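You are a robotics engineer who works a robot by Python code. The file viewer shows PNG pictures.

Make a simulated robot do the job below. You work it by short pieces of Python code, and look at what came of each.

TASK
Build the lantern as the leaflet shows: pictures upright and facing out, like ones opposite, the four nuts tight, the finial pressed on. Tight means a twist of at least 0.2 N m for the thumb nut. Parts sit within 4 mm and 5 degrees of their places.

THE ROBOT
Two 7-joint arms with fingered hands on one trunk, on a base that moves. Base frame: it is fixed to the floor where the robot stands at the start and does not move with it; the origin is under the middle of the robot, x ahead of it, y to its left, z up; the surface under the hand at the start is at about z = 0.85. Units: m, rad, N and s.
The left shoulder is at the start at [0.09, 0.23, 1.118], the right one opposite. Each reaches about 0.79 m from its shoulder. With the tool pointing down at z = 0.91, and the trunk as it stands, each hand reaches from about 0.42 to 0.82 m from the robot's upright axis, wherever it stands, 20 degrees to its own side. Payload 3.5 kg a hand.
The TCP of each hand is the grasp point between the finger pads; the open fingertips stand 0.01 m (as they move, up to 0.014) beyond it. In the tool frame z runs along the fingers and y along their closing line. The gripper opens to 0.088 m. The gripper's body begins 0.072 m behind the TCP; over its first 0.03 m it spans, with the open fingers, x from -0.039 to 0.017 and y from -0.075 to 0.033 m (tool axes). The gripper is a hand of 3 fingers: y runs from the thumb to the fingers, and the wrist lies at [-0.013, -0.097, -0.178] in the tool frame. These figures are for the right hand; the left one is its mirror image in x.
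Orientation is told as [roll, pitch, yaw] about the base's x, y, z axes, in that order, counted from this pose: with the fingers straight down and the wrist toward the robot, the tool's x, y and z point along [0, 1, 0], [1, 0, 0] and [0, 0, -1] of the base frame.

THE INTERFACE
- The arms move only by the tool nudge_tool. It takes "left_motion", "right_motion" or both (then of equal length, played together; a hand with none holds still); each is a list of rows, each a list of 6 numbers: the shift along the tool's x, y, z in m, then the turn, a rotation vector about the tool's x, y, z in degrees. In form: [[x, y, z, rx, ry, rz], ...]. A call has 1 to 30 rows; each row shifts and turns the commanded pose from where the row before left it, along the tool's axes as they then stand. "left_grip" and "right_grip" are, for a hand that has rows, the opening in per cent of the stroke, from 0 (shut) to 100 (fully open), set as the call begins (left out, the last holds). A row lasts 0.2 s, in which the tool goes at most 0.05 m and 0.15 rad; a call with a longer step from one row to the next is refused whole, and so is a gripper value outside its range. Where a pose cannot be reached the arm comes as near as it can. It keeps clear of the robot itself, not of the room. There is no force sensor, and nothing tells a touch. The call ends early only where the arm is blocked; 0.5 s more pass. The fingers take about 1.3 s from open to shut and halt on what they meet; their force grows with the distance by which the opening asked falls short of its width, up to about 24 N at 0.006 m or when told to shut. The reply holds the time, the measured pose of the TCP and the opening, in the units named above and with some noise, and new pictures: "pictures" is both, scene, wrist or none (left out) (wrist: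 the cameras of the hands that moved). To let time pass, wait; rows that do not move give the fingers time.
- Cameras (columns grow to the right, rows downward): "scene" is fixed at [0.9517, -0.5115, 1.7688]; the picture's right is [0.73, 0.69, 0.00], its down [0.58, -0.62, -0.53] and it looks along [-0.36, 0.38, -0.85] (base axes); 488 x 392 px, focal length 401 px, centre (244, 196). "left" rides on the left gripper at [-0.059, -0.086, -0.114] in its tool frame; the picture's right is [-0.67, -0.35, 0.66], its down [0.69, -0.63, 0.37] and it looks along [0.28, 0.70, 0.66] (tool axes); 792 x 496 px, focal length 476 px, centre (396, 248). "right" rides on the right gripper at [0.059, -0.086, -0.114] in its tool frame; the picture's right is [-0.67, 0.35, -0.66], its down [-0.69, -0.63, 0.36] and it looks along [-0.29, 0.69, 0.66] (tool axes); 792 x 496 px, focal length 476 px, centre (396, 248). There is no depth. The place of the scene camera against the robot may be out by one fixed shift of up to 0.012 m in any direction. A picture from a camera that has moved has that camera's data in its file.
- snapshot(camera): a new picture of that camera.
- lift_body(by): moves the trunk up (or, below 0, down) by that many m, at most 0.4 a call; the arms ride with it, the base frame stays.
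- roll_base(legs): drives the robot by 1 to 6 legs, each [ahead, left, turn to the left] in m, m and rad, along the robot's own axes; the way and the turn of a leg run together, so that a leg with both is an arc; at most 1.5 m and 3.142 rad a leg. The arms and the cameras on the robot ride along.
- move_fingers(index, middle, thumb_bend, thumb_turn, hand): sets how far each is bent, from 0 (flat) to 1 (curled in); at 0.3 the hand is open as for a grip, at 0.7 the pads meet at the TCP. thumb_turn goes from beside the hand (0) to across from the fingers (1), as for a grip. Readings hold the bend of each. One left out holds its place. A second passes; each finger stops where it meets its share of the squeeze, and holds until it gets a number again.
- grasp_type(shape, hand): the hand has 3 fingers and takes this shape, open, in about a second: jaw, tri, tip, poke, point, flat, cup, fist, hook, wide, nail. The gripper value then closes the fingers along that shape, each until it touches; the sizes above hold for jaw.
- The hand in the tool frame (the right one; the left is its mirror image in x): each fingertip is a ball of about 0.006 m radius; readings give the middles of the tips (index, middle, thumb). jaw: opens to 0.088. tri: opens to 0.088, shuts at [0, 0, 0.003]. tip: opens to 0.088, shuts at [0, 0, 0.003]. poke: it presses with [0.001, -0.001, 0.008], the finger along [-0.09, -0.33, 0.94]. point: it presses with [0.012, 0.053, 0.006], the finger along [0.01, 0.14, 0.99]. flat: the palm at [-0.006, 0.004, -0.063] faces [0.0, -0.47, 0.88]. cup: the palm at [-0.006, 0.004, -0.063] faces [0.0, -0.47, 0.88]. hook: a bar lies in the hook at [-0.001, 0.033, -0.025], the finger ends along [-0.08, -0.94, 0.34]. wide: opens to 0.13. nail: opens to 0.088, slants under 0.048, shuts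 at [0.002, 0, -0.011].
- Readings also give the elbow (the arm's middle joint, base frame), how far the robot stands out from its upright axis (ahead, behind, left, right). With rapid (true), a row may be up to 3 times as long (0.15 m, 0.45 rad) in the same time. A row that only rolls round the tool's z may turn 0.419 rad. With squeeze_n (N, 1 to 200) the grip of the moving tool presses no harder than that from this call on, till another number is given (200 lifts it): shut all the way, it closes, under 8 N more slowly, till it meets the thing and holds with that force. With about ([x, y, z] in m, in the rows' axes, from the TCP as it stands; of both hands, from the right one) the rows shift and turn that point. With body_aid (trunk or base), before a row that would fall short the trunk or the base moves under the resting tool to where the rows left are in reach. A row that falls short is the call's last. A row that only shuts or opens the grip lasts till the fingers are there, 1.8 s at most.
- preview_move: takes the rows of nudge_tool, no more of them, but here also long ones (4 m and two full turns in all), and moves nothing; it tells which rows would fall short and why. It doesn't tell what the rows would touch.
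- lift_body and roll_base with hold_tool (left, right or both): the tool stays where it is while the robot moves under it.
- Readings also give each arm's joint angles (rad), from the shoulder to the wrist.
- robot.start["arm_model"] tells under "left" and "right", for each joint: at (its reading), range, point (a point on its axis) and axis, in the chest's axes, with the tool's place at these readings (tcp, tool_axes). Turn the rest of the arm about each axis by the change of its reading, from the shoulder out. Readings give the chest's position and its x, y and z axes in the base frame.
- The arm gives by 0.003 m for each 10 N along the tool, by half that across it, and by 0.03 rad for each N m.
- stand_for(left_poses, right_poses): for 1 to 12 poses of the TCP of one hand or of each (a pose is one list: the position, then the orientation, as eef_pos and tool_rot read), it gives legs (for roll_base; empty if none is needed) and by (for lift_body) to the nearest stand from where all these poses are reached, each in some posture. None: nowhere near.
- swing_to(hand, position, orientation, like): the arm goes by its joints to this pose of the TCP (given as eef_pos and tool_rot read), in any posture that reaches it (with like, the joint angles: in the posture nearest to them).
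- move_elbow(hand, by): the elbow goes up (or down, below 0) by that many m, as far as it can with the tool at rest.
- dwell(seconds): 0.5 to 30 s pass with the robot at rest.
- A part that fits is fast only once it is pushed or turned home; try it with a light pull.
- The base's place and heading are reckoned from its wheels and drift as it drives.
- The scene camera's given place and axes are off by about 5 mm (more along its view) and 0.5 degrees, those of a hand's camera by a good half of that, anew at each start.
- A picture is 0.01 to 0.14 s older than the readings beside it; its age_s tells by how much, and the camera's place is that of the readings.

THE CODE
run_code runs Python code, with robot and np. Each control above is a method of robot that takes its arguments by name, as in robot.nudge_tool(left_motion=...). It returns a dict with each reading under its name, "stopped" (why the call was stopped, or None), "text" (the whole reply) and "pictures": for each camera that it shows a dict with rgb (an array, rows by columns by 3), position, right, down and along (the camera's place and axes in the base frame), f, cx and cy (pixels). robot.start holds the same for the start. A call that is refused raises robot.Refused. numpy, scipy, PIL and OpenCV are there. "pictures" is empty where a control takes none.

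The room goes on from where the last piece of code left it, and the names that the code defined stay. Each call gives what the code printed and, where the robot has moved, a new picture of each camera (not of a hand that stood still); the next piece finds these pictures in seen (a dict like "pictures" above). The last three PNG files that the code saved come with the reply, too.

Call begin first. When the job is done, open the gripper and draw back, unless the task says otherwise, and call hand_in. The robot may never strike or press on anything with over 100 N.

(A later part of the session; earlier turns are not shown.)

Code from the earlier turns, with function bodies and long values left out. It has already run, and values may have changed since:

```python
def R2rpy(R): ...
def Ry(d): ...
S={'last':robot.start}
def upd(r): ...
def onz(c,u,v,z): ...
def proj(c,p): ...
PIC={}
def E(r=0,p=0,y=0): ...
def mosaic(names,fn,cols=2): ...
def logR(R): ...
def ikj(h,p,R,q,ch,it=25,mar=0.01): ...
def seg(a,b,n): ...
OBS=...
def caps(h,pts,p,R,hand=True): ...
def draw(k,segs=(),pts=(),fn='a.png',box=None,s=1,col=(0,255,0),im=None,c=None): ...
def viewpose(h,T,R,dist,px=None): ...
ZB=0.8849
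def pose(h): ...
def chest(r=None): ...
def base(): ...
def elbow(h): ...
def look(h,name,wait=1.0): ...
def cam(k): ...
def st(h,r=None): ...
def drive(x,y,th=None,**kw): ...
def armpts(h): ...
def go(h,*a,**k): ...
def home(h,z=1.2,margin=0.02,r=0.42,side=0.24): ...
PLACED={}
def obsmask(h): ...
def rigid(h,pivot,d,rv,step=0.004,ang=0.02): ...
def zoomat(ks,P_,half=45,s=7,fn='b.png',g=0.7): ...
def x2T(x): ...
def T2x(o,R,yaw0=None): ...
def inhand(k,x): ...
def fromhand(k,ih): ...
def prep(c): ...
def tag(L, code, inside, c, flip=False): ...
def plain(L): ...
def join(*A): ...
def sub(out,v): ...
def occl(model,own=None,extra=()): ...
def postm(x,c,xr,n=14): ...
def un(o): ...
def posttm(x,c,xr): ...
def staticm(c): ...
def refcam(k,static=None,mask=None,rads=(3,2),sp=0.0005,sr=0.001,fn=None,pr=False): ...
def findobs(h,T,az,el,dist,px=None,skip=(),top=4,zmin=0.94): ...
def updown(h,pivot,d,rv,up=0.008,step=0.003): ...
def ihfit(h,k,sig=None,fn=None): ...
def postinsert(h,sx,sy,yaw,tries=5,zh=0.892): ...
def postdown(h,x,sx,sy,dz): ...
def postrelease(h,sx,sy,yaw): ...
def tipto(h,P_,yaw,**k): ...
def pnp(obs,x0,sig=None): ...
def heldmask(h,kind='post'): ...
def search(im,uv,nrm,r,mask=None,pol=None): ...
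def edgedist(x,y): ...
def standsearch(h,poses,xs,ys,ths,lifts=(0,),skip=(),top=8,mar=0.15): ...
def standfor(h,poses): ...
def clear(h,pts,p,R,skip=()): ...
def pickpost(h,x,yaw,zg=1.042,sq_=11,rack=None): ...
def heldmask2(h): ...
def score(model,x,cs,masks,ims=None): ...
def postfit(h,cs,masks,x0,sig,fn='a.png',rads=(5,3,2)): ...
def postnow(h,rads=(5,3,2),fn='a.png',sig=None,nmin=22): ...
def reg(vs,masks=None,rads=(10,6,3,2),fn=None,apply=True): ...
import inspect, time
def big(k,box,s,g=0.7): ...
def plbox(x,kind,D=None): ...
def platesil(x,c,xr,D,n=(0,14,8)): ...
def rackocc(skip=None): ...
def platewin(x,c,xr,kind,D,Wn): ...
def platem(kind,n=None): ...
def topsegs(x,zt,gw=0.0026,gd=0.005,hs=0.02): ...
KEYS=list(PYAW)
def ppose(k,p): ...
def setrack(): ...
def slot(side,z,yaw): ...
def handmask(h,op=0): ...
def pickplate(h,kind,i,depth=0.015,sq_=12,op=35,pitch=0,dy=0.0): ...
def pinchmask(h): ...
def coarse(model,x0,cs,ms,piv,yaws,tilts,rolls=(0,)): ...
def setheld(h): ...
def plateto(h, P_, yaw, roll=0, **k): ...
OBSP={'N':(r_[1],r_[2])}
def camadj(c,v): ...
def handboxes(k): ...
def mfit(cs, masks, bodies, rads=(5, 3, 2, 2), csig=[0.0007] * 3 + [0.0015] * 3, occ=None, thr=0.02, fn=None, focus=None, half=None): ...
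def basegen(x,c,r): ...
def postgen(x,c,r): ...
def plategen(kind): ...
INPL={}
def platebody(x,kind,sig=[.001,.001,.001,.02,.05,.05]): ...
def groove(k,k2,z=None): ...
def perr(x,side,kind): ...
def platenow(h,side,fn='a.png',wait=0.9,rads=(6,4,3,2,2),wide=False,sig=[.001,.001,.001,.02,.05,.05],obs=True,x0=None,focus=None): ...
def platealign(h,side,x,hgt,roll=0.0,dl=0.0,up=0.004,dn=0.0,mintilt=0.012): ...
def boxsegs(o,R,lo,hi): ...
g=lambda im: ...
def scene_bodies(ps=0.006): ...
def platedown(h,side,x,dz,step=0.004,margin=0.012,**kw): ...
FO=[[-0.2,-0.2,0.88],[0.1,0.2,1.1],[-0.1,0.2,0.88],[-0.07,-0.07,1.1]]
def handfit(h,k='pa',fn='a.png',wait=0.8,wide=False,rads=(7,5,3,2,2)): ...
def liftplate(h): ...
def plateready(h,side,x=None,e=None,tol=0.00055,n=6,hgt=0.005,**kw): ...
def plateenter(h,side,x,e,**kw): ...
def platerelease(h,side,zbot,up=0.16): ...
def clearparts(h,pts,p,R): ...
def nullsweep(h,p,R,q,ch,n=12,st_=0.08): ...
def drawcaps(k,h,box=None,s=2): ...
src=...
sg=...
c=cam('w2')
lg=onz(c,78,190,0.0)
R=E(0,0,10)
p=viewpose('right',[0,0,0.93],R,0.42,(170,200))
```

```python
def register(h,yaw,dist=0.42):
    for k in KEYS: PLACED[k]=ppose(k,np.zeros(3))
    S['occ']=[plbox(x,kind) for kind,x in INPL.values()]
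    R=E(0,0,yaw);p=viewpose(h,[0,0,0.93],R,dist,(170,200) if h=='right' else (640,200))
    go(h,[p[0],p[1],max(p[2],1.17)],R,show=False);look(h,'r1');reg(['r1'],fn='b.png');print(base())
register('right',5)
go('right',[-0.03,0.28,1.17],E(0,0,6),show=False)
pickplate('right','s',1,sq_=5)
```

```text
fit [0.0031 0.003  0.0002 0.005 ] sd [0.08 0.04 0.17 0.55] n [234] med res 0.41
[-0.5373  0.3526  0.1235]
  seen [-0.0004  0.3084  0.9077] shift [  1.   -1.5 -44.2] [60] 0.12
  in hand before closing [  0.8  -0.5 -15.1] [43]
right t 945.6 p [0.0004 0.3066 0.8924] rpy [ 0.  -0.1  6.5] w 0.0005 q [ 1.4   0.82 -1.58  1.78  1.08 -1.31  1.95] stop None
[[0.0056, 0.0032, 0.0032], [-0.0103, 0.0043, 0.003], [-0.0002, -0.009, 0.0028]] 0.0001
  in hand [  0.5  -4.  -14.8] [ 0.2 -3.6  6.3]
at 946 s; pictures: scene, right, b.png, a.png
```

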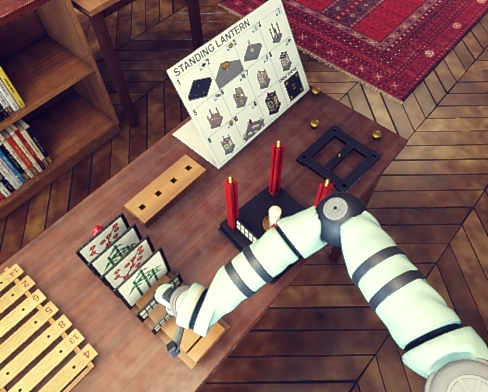

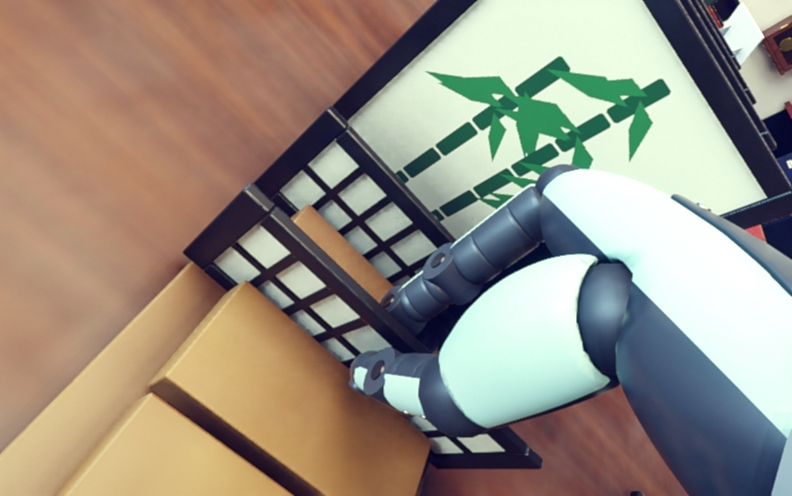

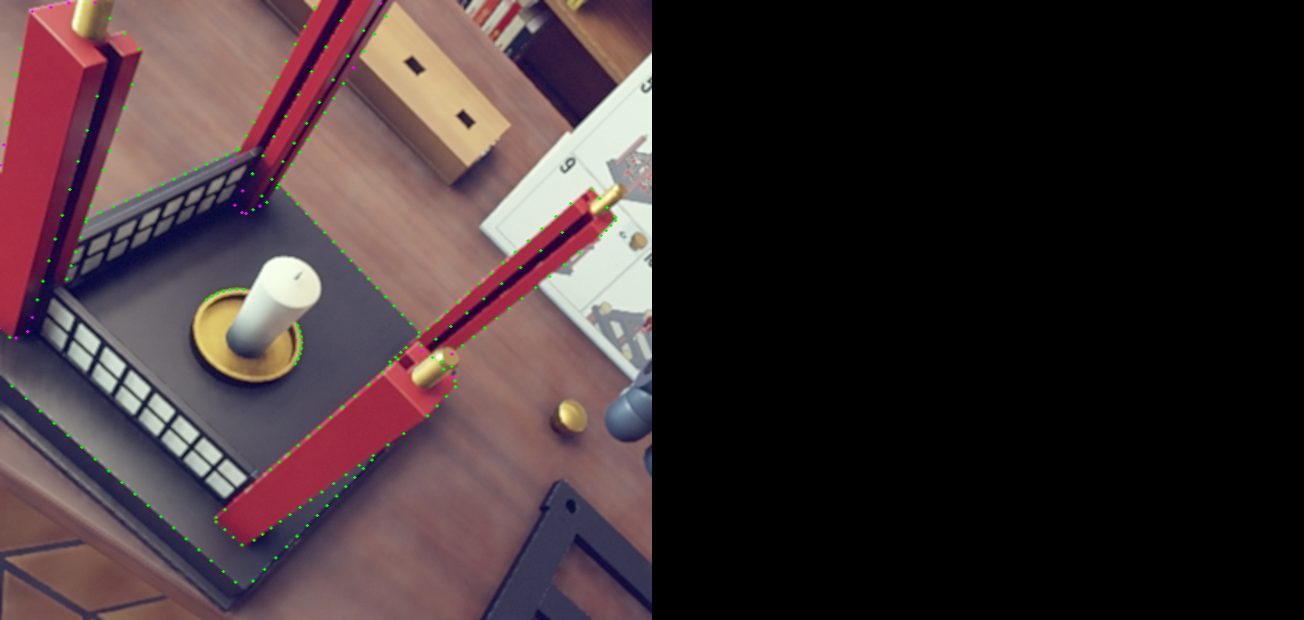

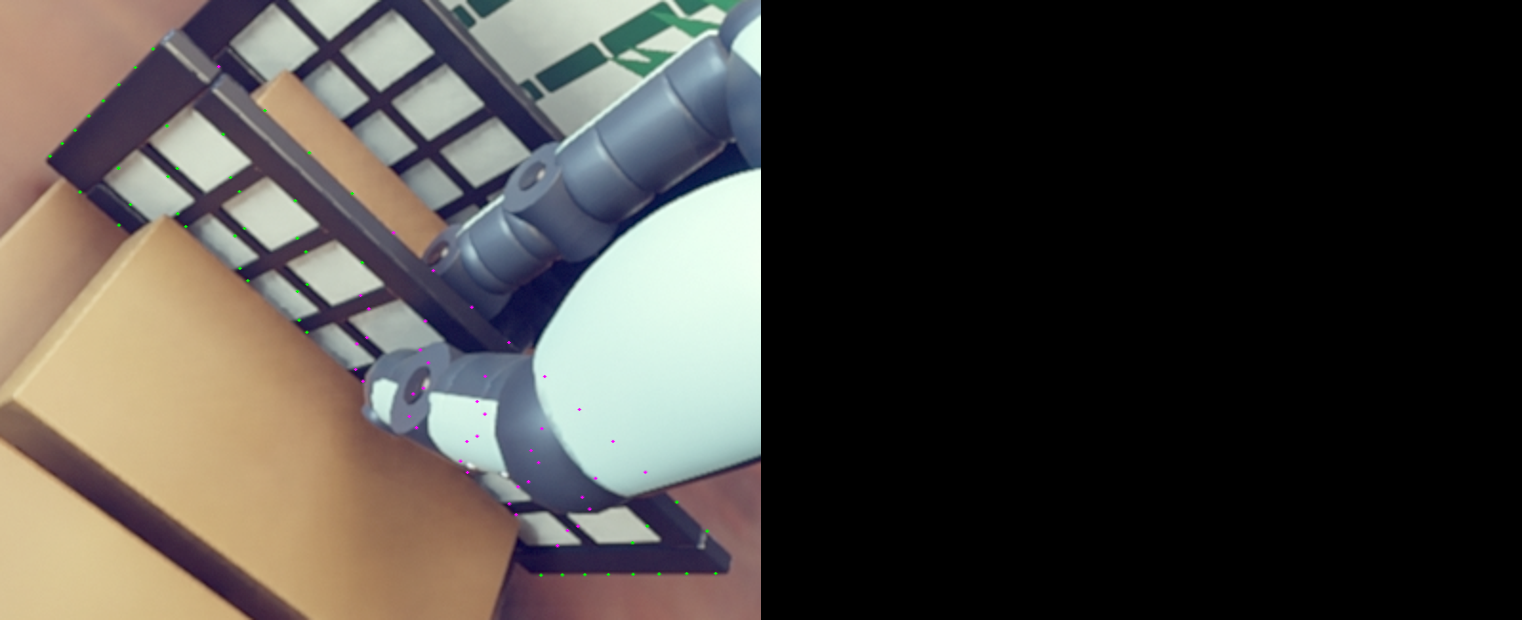

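```python
x=liftplate('right')
upd(robot.move_fingers(index=0.73,middle=0.73,thumb_bend=0.73,hand='right'))
for i in range(5): x=handfit('right',wait=1.0,wide=(i==0))
print(S['last']['right_bend'])
```

```text
coarse [6.  7.5 0. ]
  in hand [ -0.4  -2.  -14.2] rot [ 0.9  3.4 12.7] [65] 0.18 [[0.0056, 0.0023, 0.0044], [-0.0097, 0.0046, 0.0037], [-0.0008, -0.0109, 0.0019]]
  in hand [ -0.3  -2.  -14.1] rot [ 0.9  3.4 12.6] [66] 0.15 [[0.0056, 0.0023, 0.0044], [-0.0097, 0.0046, 0.0037], [-0.0008, -0.0109, 0.0019]]
  coarse [-3. -3.  0.]
  in hand [  0.7  -2.9 -14.1] rot [0.4 0.1 8.3] [72] 0.18 [[0.005, 0.0039, 0.0031], [-0.0093, 0.005, 0.0031], [-0.0001, -0.0096, 0.0037]]
  in hand [  0.7  -2.9 -14. ] rot [0.3 0.1 8.3] [72] 0.18 [[0.005, 0.0039, 0.0031], [-0.0093, 0.005, 0.0031], [-0.0001, -0.0096, 0.0037]]
  in hand [  0.7  -2.9 -14.1] rot [0.4 0.1 8.3] [72] 0.18 [[0.005, 0.0039, 0.0031], [-0.0093, 0.005, 0.0031], [-0.0001, -0.0096, 0.0037]]
  in hand [  0.7  -2.9 -14.1] rot [0.3 0.1 8.3] [73] 0.18 [[0.005, 0.0039, 0.0031], [-0.0093, 0.005, 0.0031], [-0.0001, -0.0096, 0.0037]]
  in hand [  0.7  -2.9 -14.1] rot [0.3 0.1 8.3] [72] 0.15 [[0.005, 0.0039, 0.0031], [-0.0093, 0.005, 0.0031], [-0.0001, -0.0096, 0.0037]]
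[0.68, 0.7, 0.69, 1.0]
at 957 s; pictures: scene, right, a.png
```

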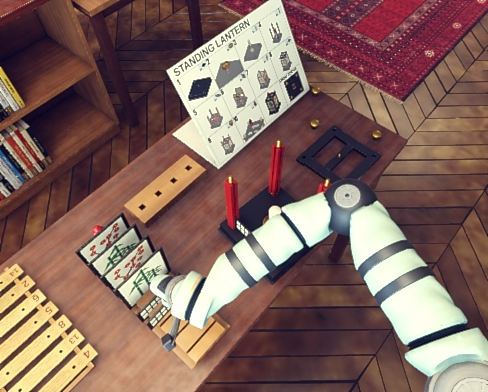

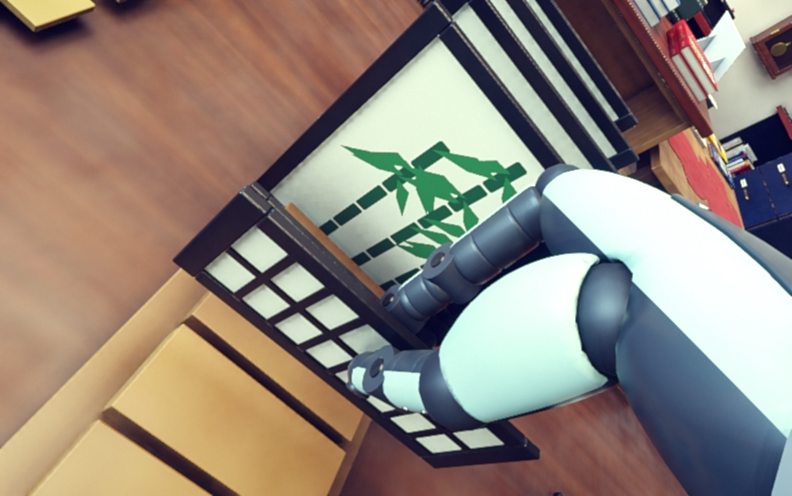

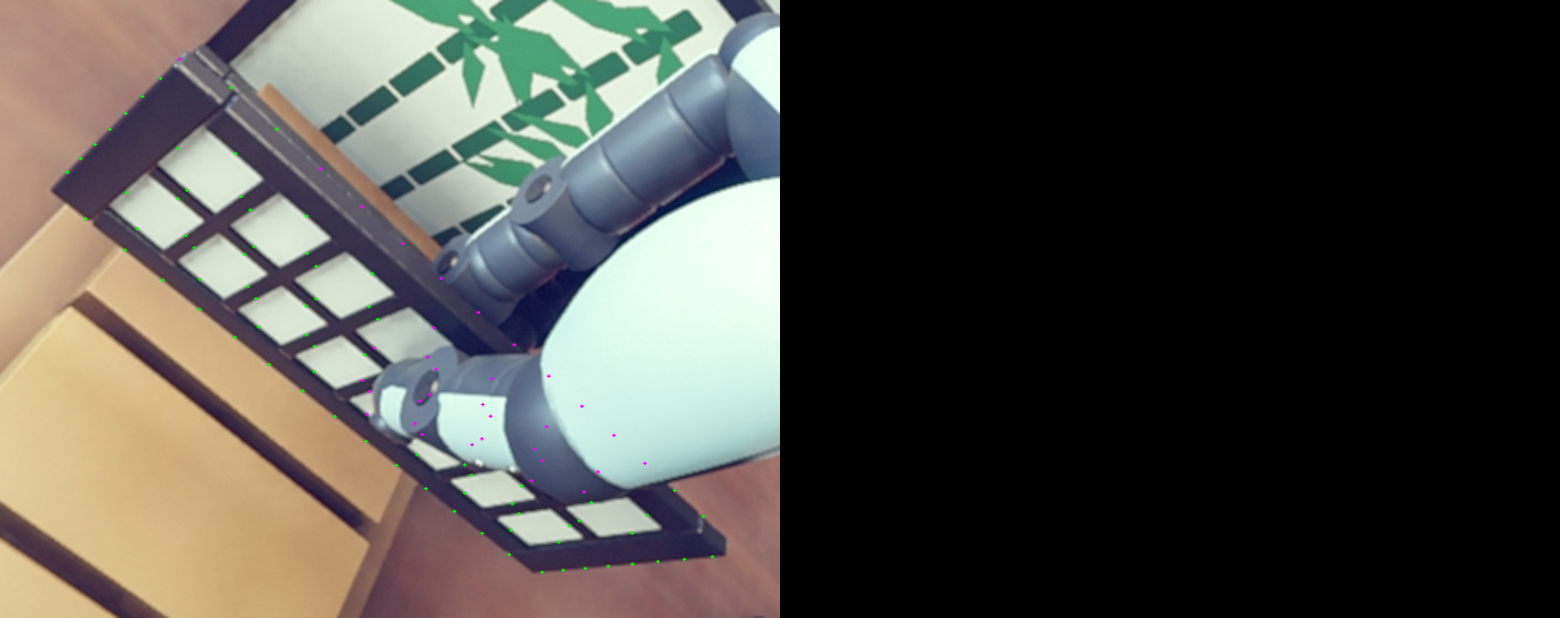

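```python
setheld('right');p,R=pose('right');go('right',[p[0]-0.015,p[1],1.16],R,step=0.02,show=False,skip=('strips',),margin=0.012)
plateto('right',[0.07,0,1.12],0,step=0.025,ang=0.06,margin=0.012)
print(elbow('right'));p,R=pose('right');q=np.array(S['last']['right_joint angles'])
for pit in (0,8):
    qq=q
    for z in (1.05,1.0,0.96,0.92):
        Rn=Ry(pit)@R;qq,e,pts=ikj('right',np.r_[p[:2],z],Rn,qq,chest(),40);print(pit,z,round(e,4),clearparts('right',pts,np.r_[p[:2],z],Rn),pts[3].round(2),qq.round(2))
for az in (125,105):
    print(az);res=findobs('left',[0.05,0.01,1.07],az,30,0.32,px=(640,170),top=4)
```

```text
right t 965.1 p [ 0.0726 -0.0017  1.1542] rpy [-0.5 -0.3 -2. ] w 0.0001 q [ 1.6   1.54 -1.31  1.53  1.85 -1.32  0.94] stop None
   err mm [-0.3 -0.8 -1.6] deg [-0.1 -0.1 -0.2] clear (0.024, 'held', 'lantern')
[-0.2922 -0.1167  1.2941]
0 1.05 0.0 {'upper': 0.219, 'fore': 0.103, 'wrist': 0.071, 'cuff': 0.067, 'cam': 0.065, 'palm': 0.035} [-0.29 -0.12  1.26] [ 1.4   1.51 -1.37  1.6   1.62 -1.04  0.98]
0 1.0 0.0 {'upper': 0.203, 'fore': 0.061, 'wrist': 0.039, 'cuff': 0.037, 'cam': 0.028, 'palm': 0.018} [-0.28 -0.12  1.25] [ 1.32  1.47 -1.4   1.59  1.5  -0.92  1.02]
0 0.96 0.0 {'upper': 0.188, 'fore': 0.03, 'wrist': 0.028, 'cuff': 0.029, 'cam': 0.019, 'palm': 0.018} [-0.28 -0.12  1.23] [ 1.25  1.43 -1.42  1.57  1.4  -0.84  1.06]
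0 0.92 0.0 {'upper': 0.172, 'fore': 0.003, 'wrist': 0.018, 'cuff': 0.029, 'cam': 0.019, 'palm': 0.018} [-0.27 -0.11  1.21] [ 1.19  1.38 -1.44  1.52  1.3  -0.76  1.09]
8 1.05 0.0 {'upper': 0.202, 'fore': 0.113, 'wrist': 0.069, 'cuff': 0.066, 'cam': 0.085, 'palm': 0.036} [-0.27 -0.11  1.26] [ 1.45  1.44 -1.38  1.46  1.82 -1.21  0.9 ]
8 1.0 0.0 {'upper': 0.187, 'fore': 0.073, 'wrist': 0.032, 'cuff': 0.031, 'cam': 0.05, 'palm': 0.019} [-0.26 -0.11  1.24] [ 1.36  1.41 -1.4   1.46  1.73 -1.08  0.9 ]
8 0.96 0.0 {'upper': 0.172, 'fore': 0.041, 'wrist': 0.016, 'cuff': 0.018, 'cam': 0.036, 'palm': 0.019} [-0.26 -0.1   1.23] [ 1.3   1.37 -1.42  1.44  1.65 -0.99  0.91]
8 0.92 0.0 {'upper': 0.156, 'fore': 0.012, 'wrist': 0.015, 'cuff': 0.018, 'cam': 0.036, 'palm': 0.019} [-0.25 -0.1   1.21] [ 1.23  1.32 -1.44  1.4   1.58 -0.9   0.91]
125
1.24 [-0.02   0.198  1.111] [-40.  -3.  -7.] (640, 170) (0.159, 'cam', 'other') 0.115
1.24 [-0.004  0.2    1.124] [-31. -12. -15.] (640, 170) (0.155, 'palm', 'other') 0.111
1.23 [-0.038  0.192  1.101] [-48.   7.   1.] (640, 170) (0.158, 'cam', 'other') 0.107
1.22 [0.009 0.198 1.14 ] [-20. -20. -26.] (640, 170) (0.136, 'palm', 'other') 0.11
105
1.28 [-0.028  0.197  1.099] [-67.  41.  -4.] (640, 170) (0.115, 'palm', 'panels') 0.106
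1.27 [-0.009  0.204  1.095] [-61.  29.  -9.] (640, 170) (0.108, 'palm', 'panels') 0.093
1.24 [0.011 0.209 1.096] [-55.  17. -14.] (640, 170) (0.111, 'palm', 'panels') 0.092
1.19 [0.031 0.211 1.102] [-48.   6. -20.] (640, 170) (0.124, 'palm', 'panels') 0.102
at 965 s; pictures: scene, right
```

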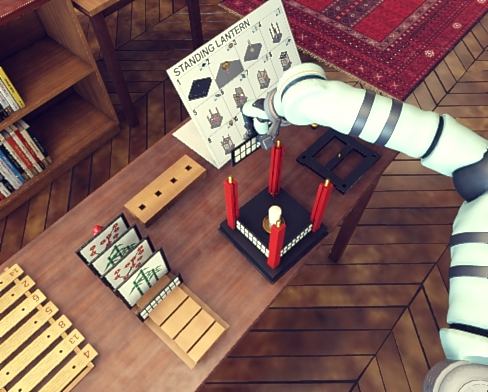

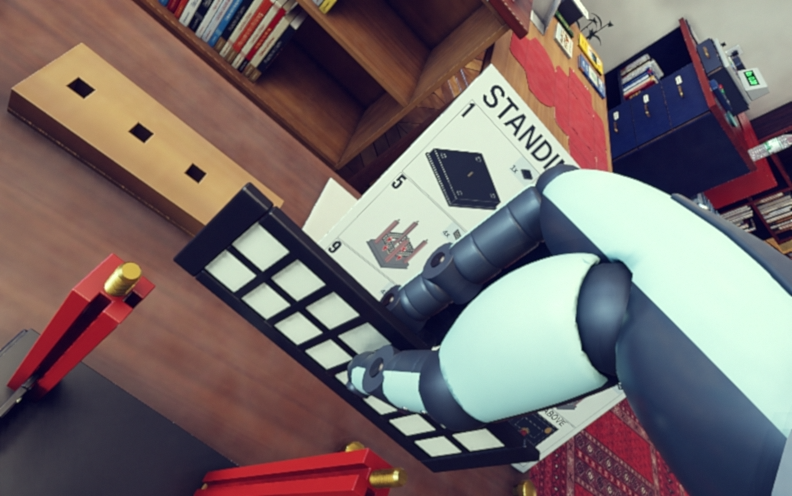

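```python
res=findobs('left',[0.05,0.01,1.07],120,30,0.33,px=(640,170),top=0)
r_=min(res[:5],key=lambda r:np.linalg.norm(logR(r[2]@pose('left')[1].T)));print(r_[1],np.degrees(R2rpy(r_[2])))
go('left',r_[1]+[0,0.05,0.06],r_[2],show=False);go('left',r_[1],r_[2]);OBSP['Fl']=(r_[1],r_[2])
for k in KEYS: PLACED[k]=ppose(k,np.zeros(3))
x,e=platenow('right','F',fn='b.png',focus=FO)
x,e,ok=plateready('right','F',x,e,n=4)
```

```text
[0.007  0.2117 1.1274] [-31.7541 -11.5923 -19.5029]
left t 971.5 p [0.0044 0.2121 1.1259] rpy [-31.7 -11.6 -19.6] w 0.0187 q [ 1.63  0.35 -1.14  1.36  1.35 -0.9   1.39] stop None
   err mm [-2.6  0.5 -1.5] deg [-0.  -0.  -0.1] clear (0.168, 'palm', 'other')
  A [-0.5 -0.9 44.1] B [ 1.2 -1.9 43.5] rot [-0.3  1.  -1. ] n [79, 52] 0.26 ih [  0.8  -2.4 -13.8] tcp z 1.1537
  A [-0.6  2.5 24. ] B [-0.2  0.6 24.5] rot [ 0.2  0.4 -0.1] n [80, 65] 0.3 ih [  0.8  -2.4 -13.8] tcp z 1.1335
  A [-1.5  1.6  5.1] B [-0.4 -0.9  5.4] rot [ 0.1  0.4 -0.2] n [76, 51] 0.31 ih [  0.8  -2.3 -13.7] tcp z 1.1147
  A [0.5 0.9 6. ] B [ 0.4 -1.4  5.7] rot [-0.1  0.2  0.3] n [76, 50] 0.29 ih [  0.8  -2.3 -13.8] tcp z 1.1164
at 982 s; pictures: scene, right, left, b.png, a.png
```

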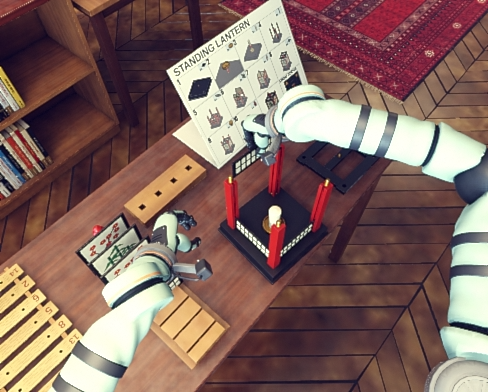

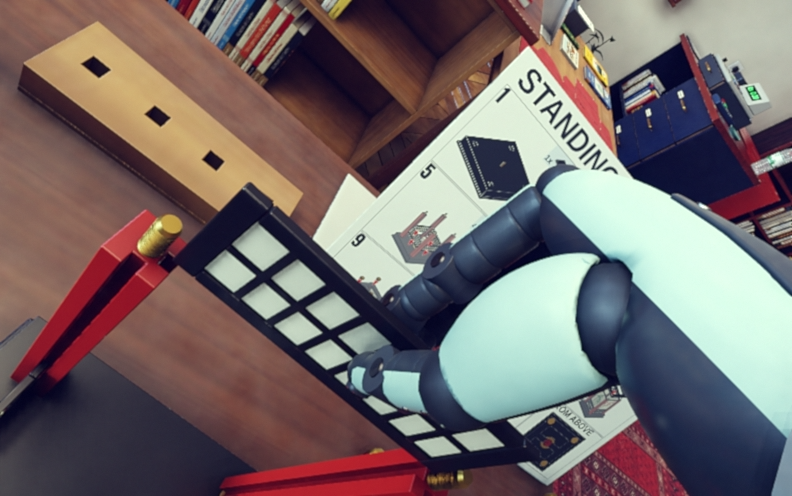

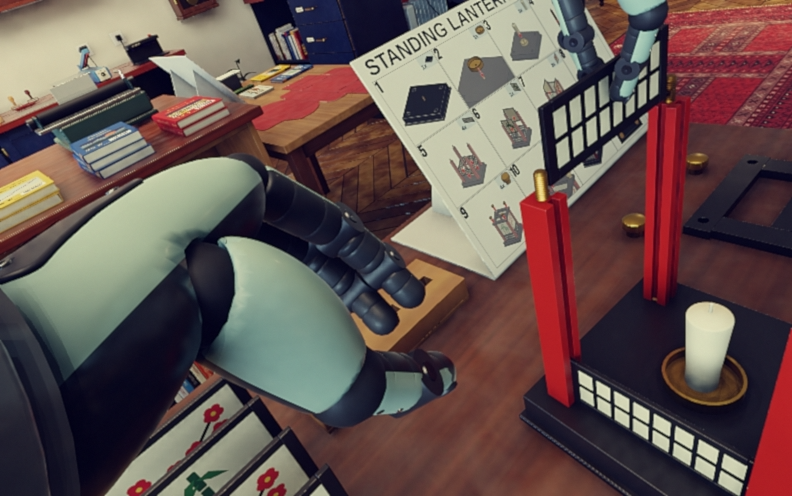

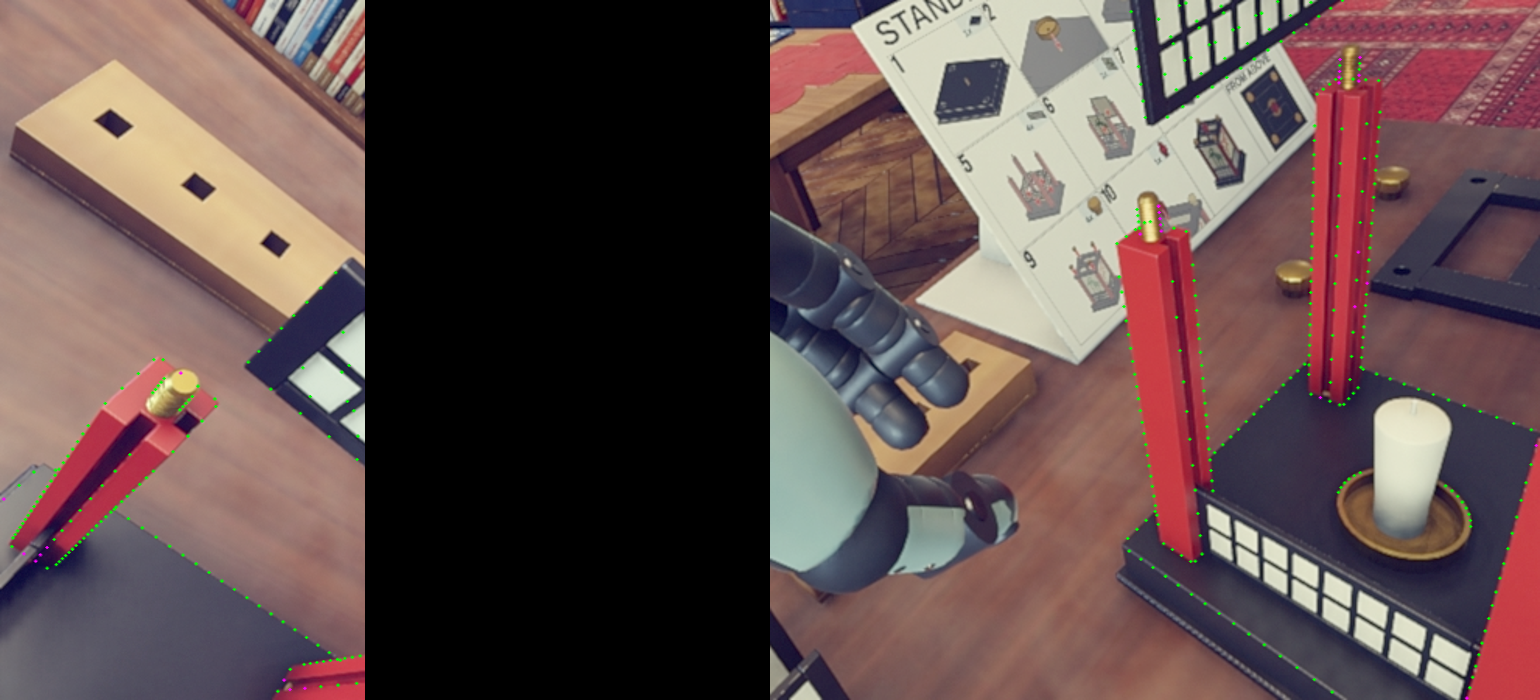

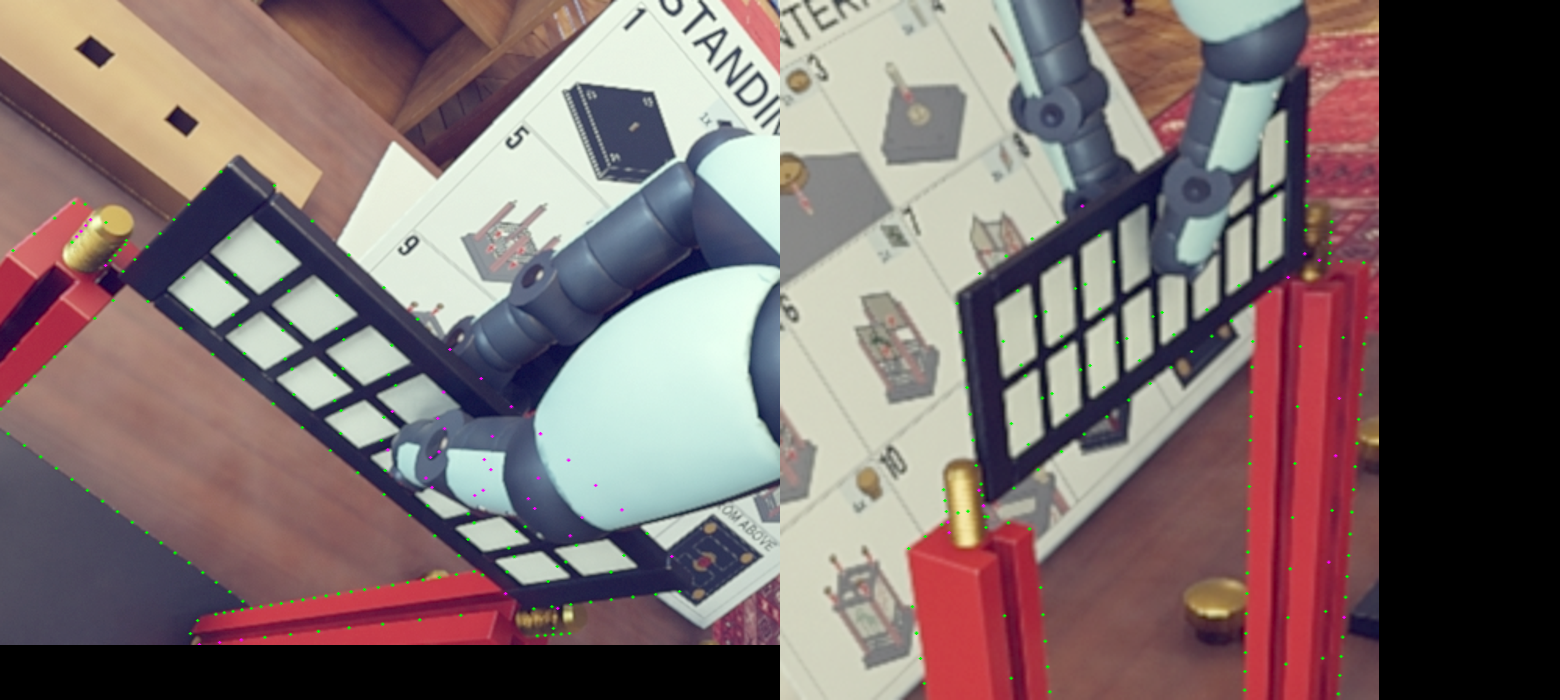

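```python
x,e,ok=plateenter('right','F',x,e,fn='b.png')
if ok:
    x,e=platedown('right','F',x,-0.025,step=0.003,fn=None)
    x,e=platedown('right','F',x,-0.04)
    print(elbow('right'));p,R,pts=armpts('right');print(clearparts('right',pts,p,R))
```

```text
A [-0.4  1.2 -5. ] B [-0.5 -1.4 -5.1] rot [-0.   0.2  0.2] n [72, 46] 0.35 ih [  0.8  -2.4 -13.9] tcp z 1.1047
entered
  A [ -1.5   2.5 -29.1] B [ -0.7  -0.  -29.8] rot [-0.3  0.2  0. ] n [68, 43] 0.29 ih [  0.9  -2.2 -13.6] tcp z 1.0807
   clear (0.059, 'palm', 'lantern') slip mm [0.1 0.1 0.3] top [0.0695 0.     1.0943]
  A [ -0.6   3.9 -69.9] B [  0.1   0.1 -69.4] rot [0.2 0.7 0.4] n [65, 42] 0.34 ih [  0.6  -1.8 -13.3] tcp z 1.0406
   clear (0.036, 'palm', 'lantern') slip mm [-0.3  0.4  0.3] top [0.0707 0.0001 1.054 ]
[-0.2925 -0.1232  1.2638]
{'upper': 0.222, 'fore': 0.096, 'wrist': 0.068, 'cuff': 0.065, 'cam': 0.054, 'palm': 0.032}
at 991 s; pictures: scene, right, b.png, a.png
```

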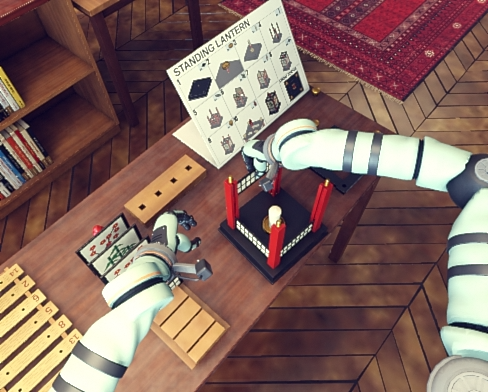

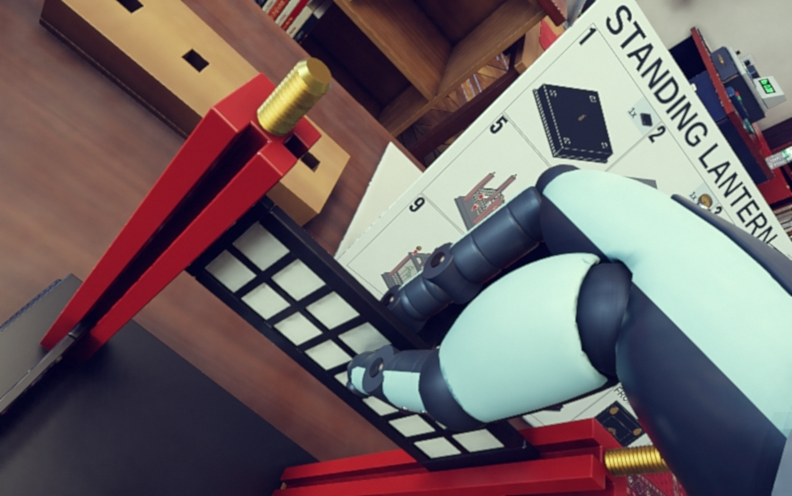

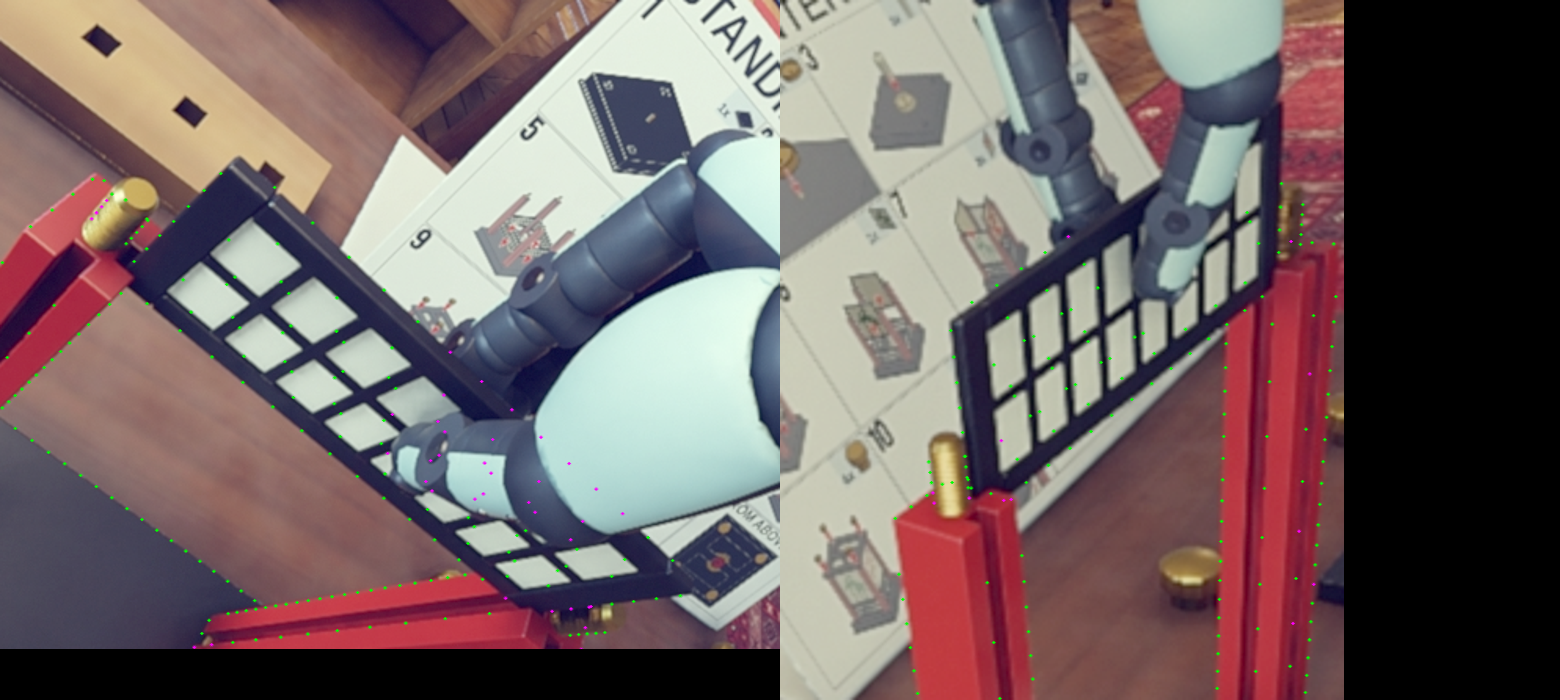

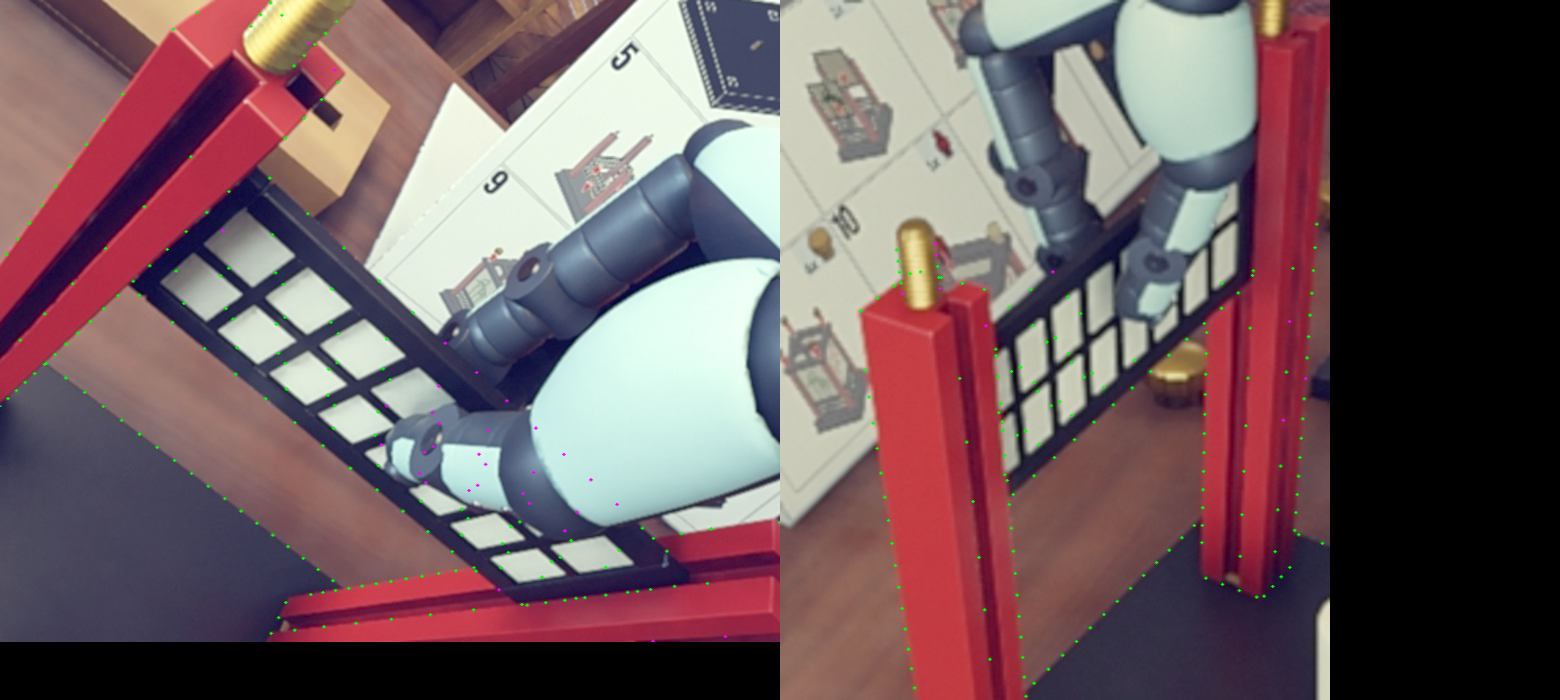

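```python
x,e=platedown('right','F',x,-0.04,fn=None)
p,R=pose('right');rigid('right',p+[0,0,-0.003],np.zeros(3),np.radians([0,5,0]),ang=0.02)
x0=x.copy();x,e=platenow('right','F',x0=x0,focus=[[0.1,-0.1,0.88],[0.1,0.1,1.1],[-0.1,0.1,0.88],[-0.07,-0.07,1.2]])
print(elbow('right'));p,R,pts=armpts('right');print(clearparts('right',pts,p,R))
q=np.array(S['last']['right_joint angles'])
for z in (0.96,0.94,0.92):
    q,e_,pts=ikj('right',np.r_[p[:2],z],R,q,chest(),40);print(z,clearparts('right',pts,np.r_[p[:2],z],R),pts[3].round(2))
```

```text
A [  -0.6    2.1 -108.4] B [   0.5   -0.9 -108.6] rot [-0.1  0.2 -0. ] n [62, 39] 0.23 ih [  0.8  -2.1 -13.4] tcp z 1.0012
   clear (0.028, 'cam', 'lantern') slip mm [ 0.2 -0.3 -0.1] top [ 0.0709 -0.0012  1.0152]
  A [  -0.2    2.4 -108.9] B [   0.5   -0.  -109.5] rot [-0.2  1.6  0. ] n [61, 41] 0.2 ih [  0.8  -3.4 -13.5] tcp z 0.9997
[-0.2783 -0.1175  1.2484]
{'upper': 0.199, 'fore': 0.069, 'wrist': 0.038, 'cuff': 0.036, 'cam': 0.037, 'palm': 0.019}
0.96 {'upper': 0.183, 'fore': 0.034, 'wrist': 0.023, 'cuff': 0.025, 'cam': 0.022, 'palm': 0.019} [-0.27 -0.11  1.23]
0.94 {'upper': 0.175, 'fore': 0.019, 'wrist': 0.023, 'cuff': 0.025, 'cam': 0.022, 'palm': 0.019} [-0.27 -0.11  1.22]
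0.92 {'upper': 0.167, 'fore': 0.006, 'wrist': 0.023, 'cuff': 0.025, 'cam': 0.022, 'palm': 0.02} [-0.26 -0.11  1.21]
at 996 s; pictures: scene, right, a.png
```

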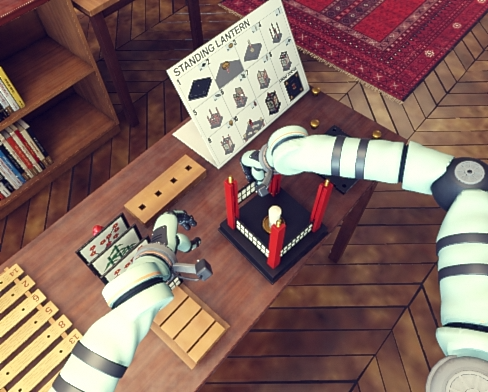

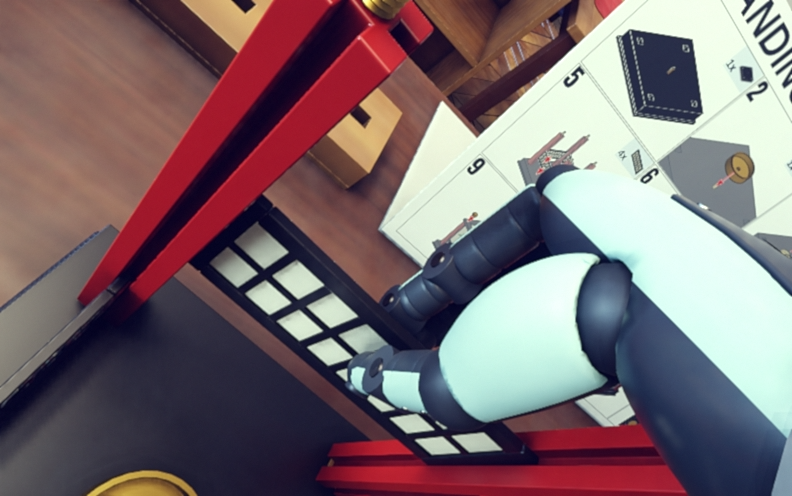

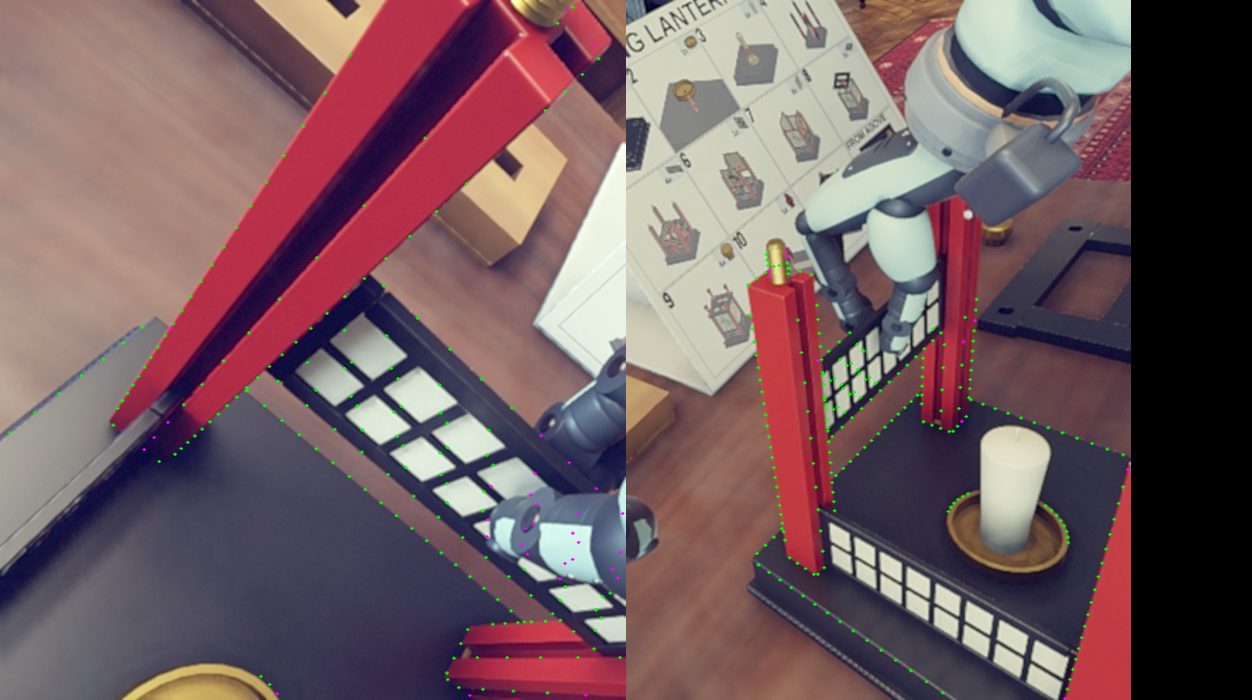

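```python
upd(robot.move_elbow(hand='right',by=0.04));st('right');print(elbow('right'))
FO2=[[0.1,-0.1,0.88],[0.1,0.1,1.1],[-0.1,0.1,0.88],[-0.07,-0.07,1.2]]
x,e=platenow('right','F',fn=None)
x,e=platedown('right','F',x,-0.048,focus=FO2)
print(elbow('right'));p,R,pts=armpts('right');print(clearparts('right',pts,p,R))
q=np.array(S['last']['right_joint angles'])
for z in (0.935,0.92):
    q,e_,pts=ikj('right',np.r_[p[:2],z],R,q,chest(),40);print(z,clearparts('right',pts,np.r_[p[:2],z],R),pts[3].round(2))
mosaic([big('pb',None,1.3)],'b.png',1)
```

```text
right t 997.4 p [0.0729 0.0002 1.0014] rpy [-0.5  3.6  0. ] w 0.0001 q [ 1.62  1.45 -1.8   1.54  1.67 -0.82  0.91] stop None
[-0.2727 -0.1026  1.2802]
  A [  -0.2    2.3 -108.7] B [   0.4   -0.1 -109.6] rot [-0.4  1.7  0.1] n [62, 42] 0.24 ih [  1.   -3.4 -13.5] tcp z 1.0005
  A [  -0.8    2.3 -158.5] B [  -0.1    0.5 -158.4] rot [0.  0.7 0.1] n [59, 33] 0.25 ih [  0.8  -3.8 -13.5] tcp z 0.9517
   clear (0.028, 'palm', 'lantern') slip mm [-0.2 -0.4 -0. ] top [0.07   0.0005 0.9653]
[-0.2613 -0.099   1.2642]
{'upper': 0.193, 'fore': 0.037, 'wrist': 0.024, 'cuff': 0.026, 'cam': 0.022, 'palm': 0.021}
0.935 {'upper': 0.183, 'fore': 0.023, 'wrist': 0.023, 'cuff': 0.026, 'cam': 0.022, 'palm': 0.021} [-0.25 -0.1   1.25]
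0.92 {'upper': 0.175, 'fore': 0.014, 'wrist': 0.023, 'cuff': 0.026, 'cam': 0.022, 'palm': 0.021} [-0.25 -0.1   1.25]
at 1002 s; pictures: scene, right, a.png, b.png
```

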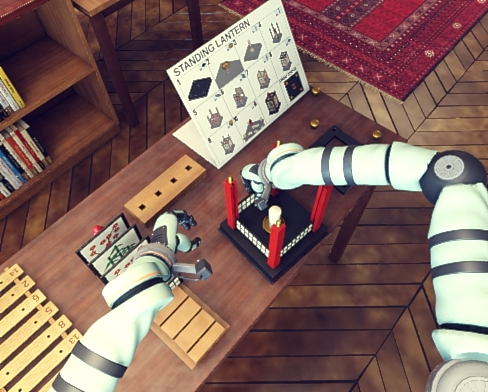

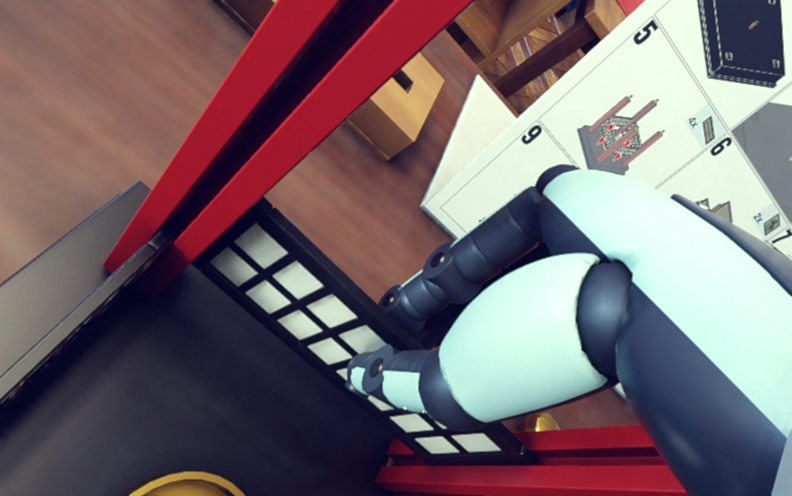

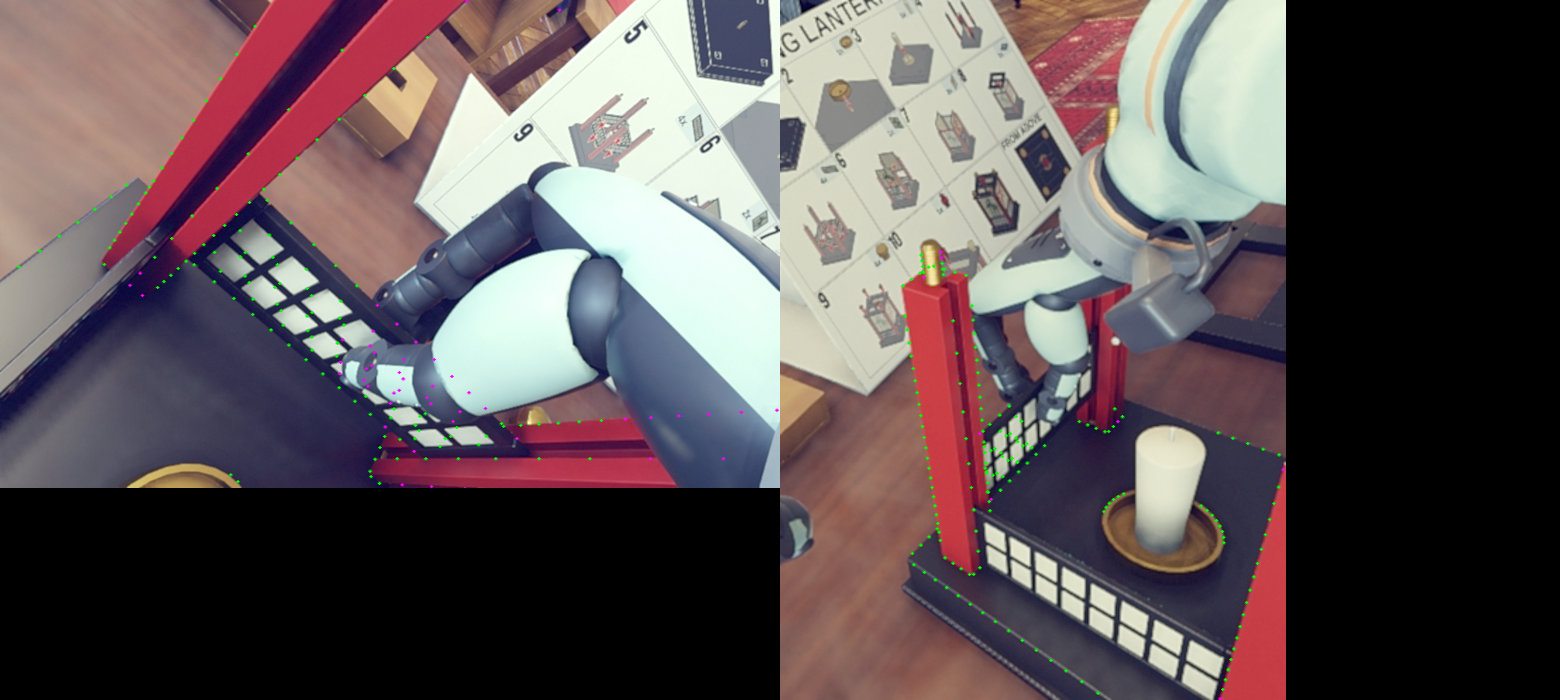

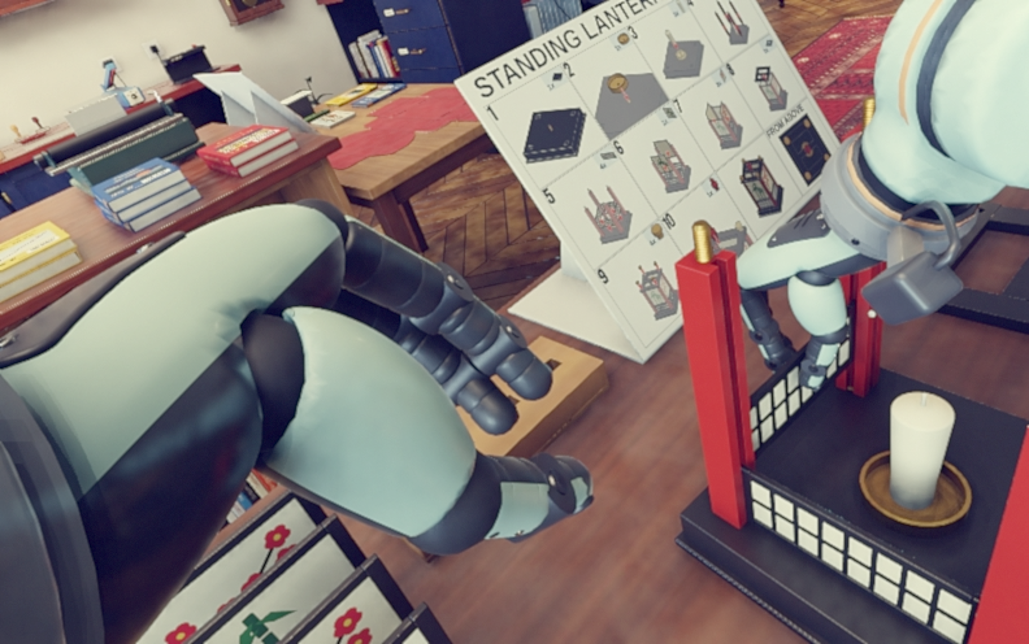

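```python
x,e=platedown('right','F',x,-(x[2]-0.0498-ZB)-0.0005,step=0.003,focus=FO2,margin=0.010)
print('gap mm',(x[2]-0.0498-ZB)*1000);p,R,pts=armpts('right');print(clearparts('right',pts,p,R))
if x[2]-0.0498-ZB<0.004: platerelease('right','F',ZB,0.20)
look('left','t1',0.5)
```

```text
A [  -1.6    1.7 -187.8] B [  -0.3    0.6 -188. ] rot [-0.1 -0.1 -0.2] n [49, 30] 0.19 ih [  0.7  -3.7 -13.2] tcp z 0.9224
   clear (0.017, 'fore', 'lantern') slip mm [-0.1  0.1  0.4] top [0.0692 0.0004 0.9358]
gap mm 1.0992244690765096
{'upper': 0.178, 'fore': 0.017, 'wrist': 0.024, 'cuff': 0.026, 'cam': 0.022, 'palm': 0.021}
right t 1007.6 p [ 0.0711 -0.0007  0.9229] rpy [-0.5  3.7 -0. ] w 0.0199 q [ 1.45  1.36 -1.81  1.49  1.48 -0.65  0.99] stop None
right t 1011.3 p [ 0.0713 -0.0004  1.1533] rpy [-0.4  3.6  0. ] w 0.0199 q [ 1.89  1.52 -1.69  1.47  2.01 -1.25  0.83] stop None
   moved mm [ -0.2   1.1 201.8]
at 1012 s; pictures: scene, right, a.png
```

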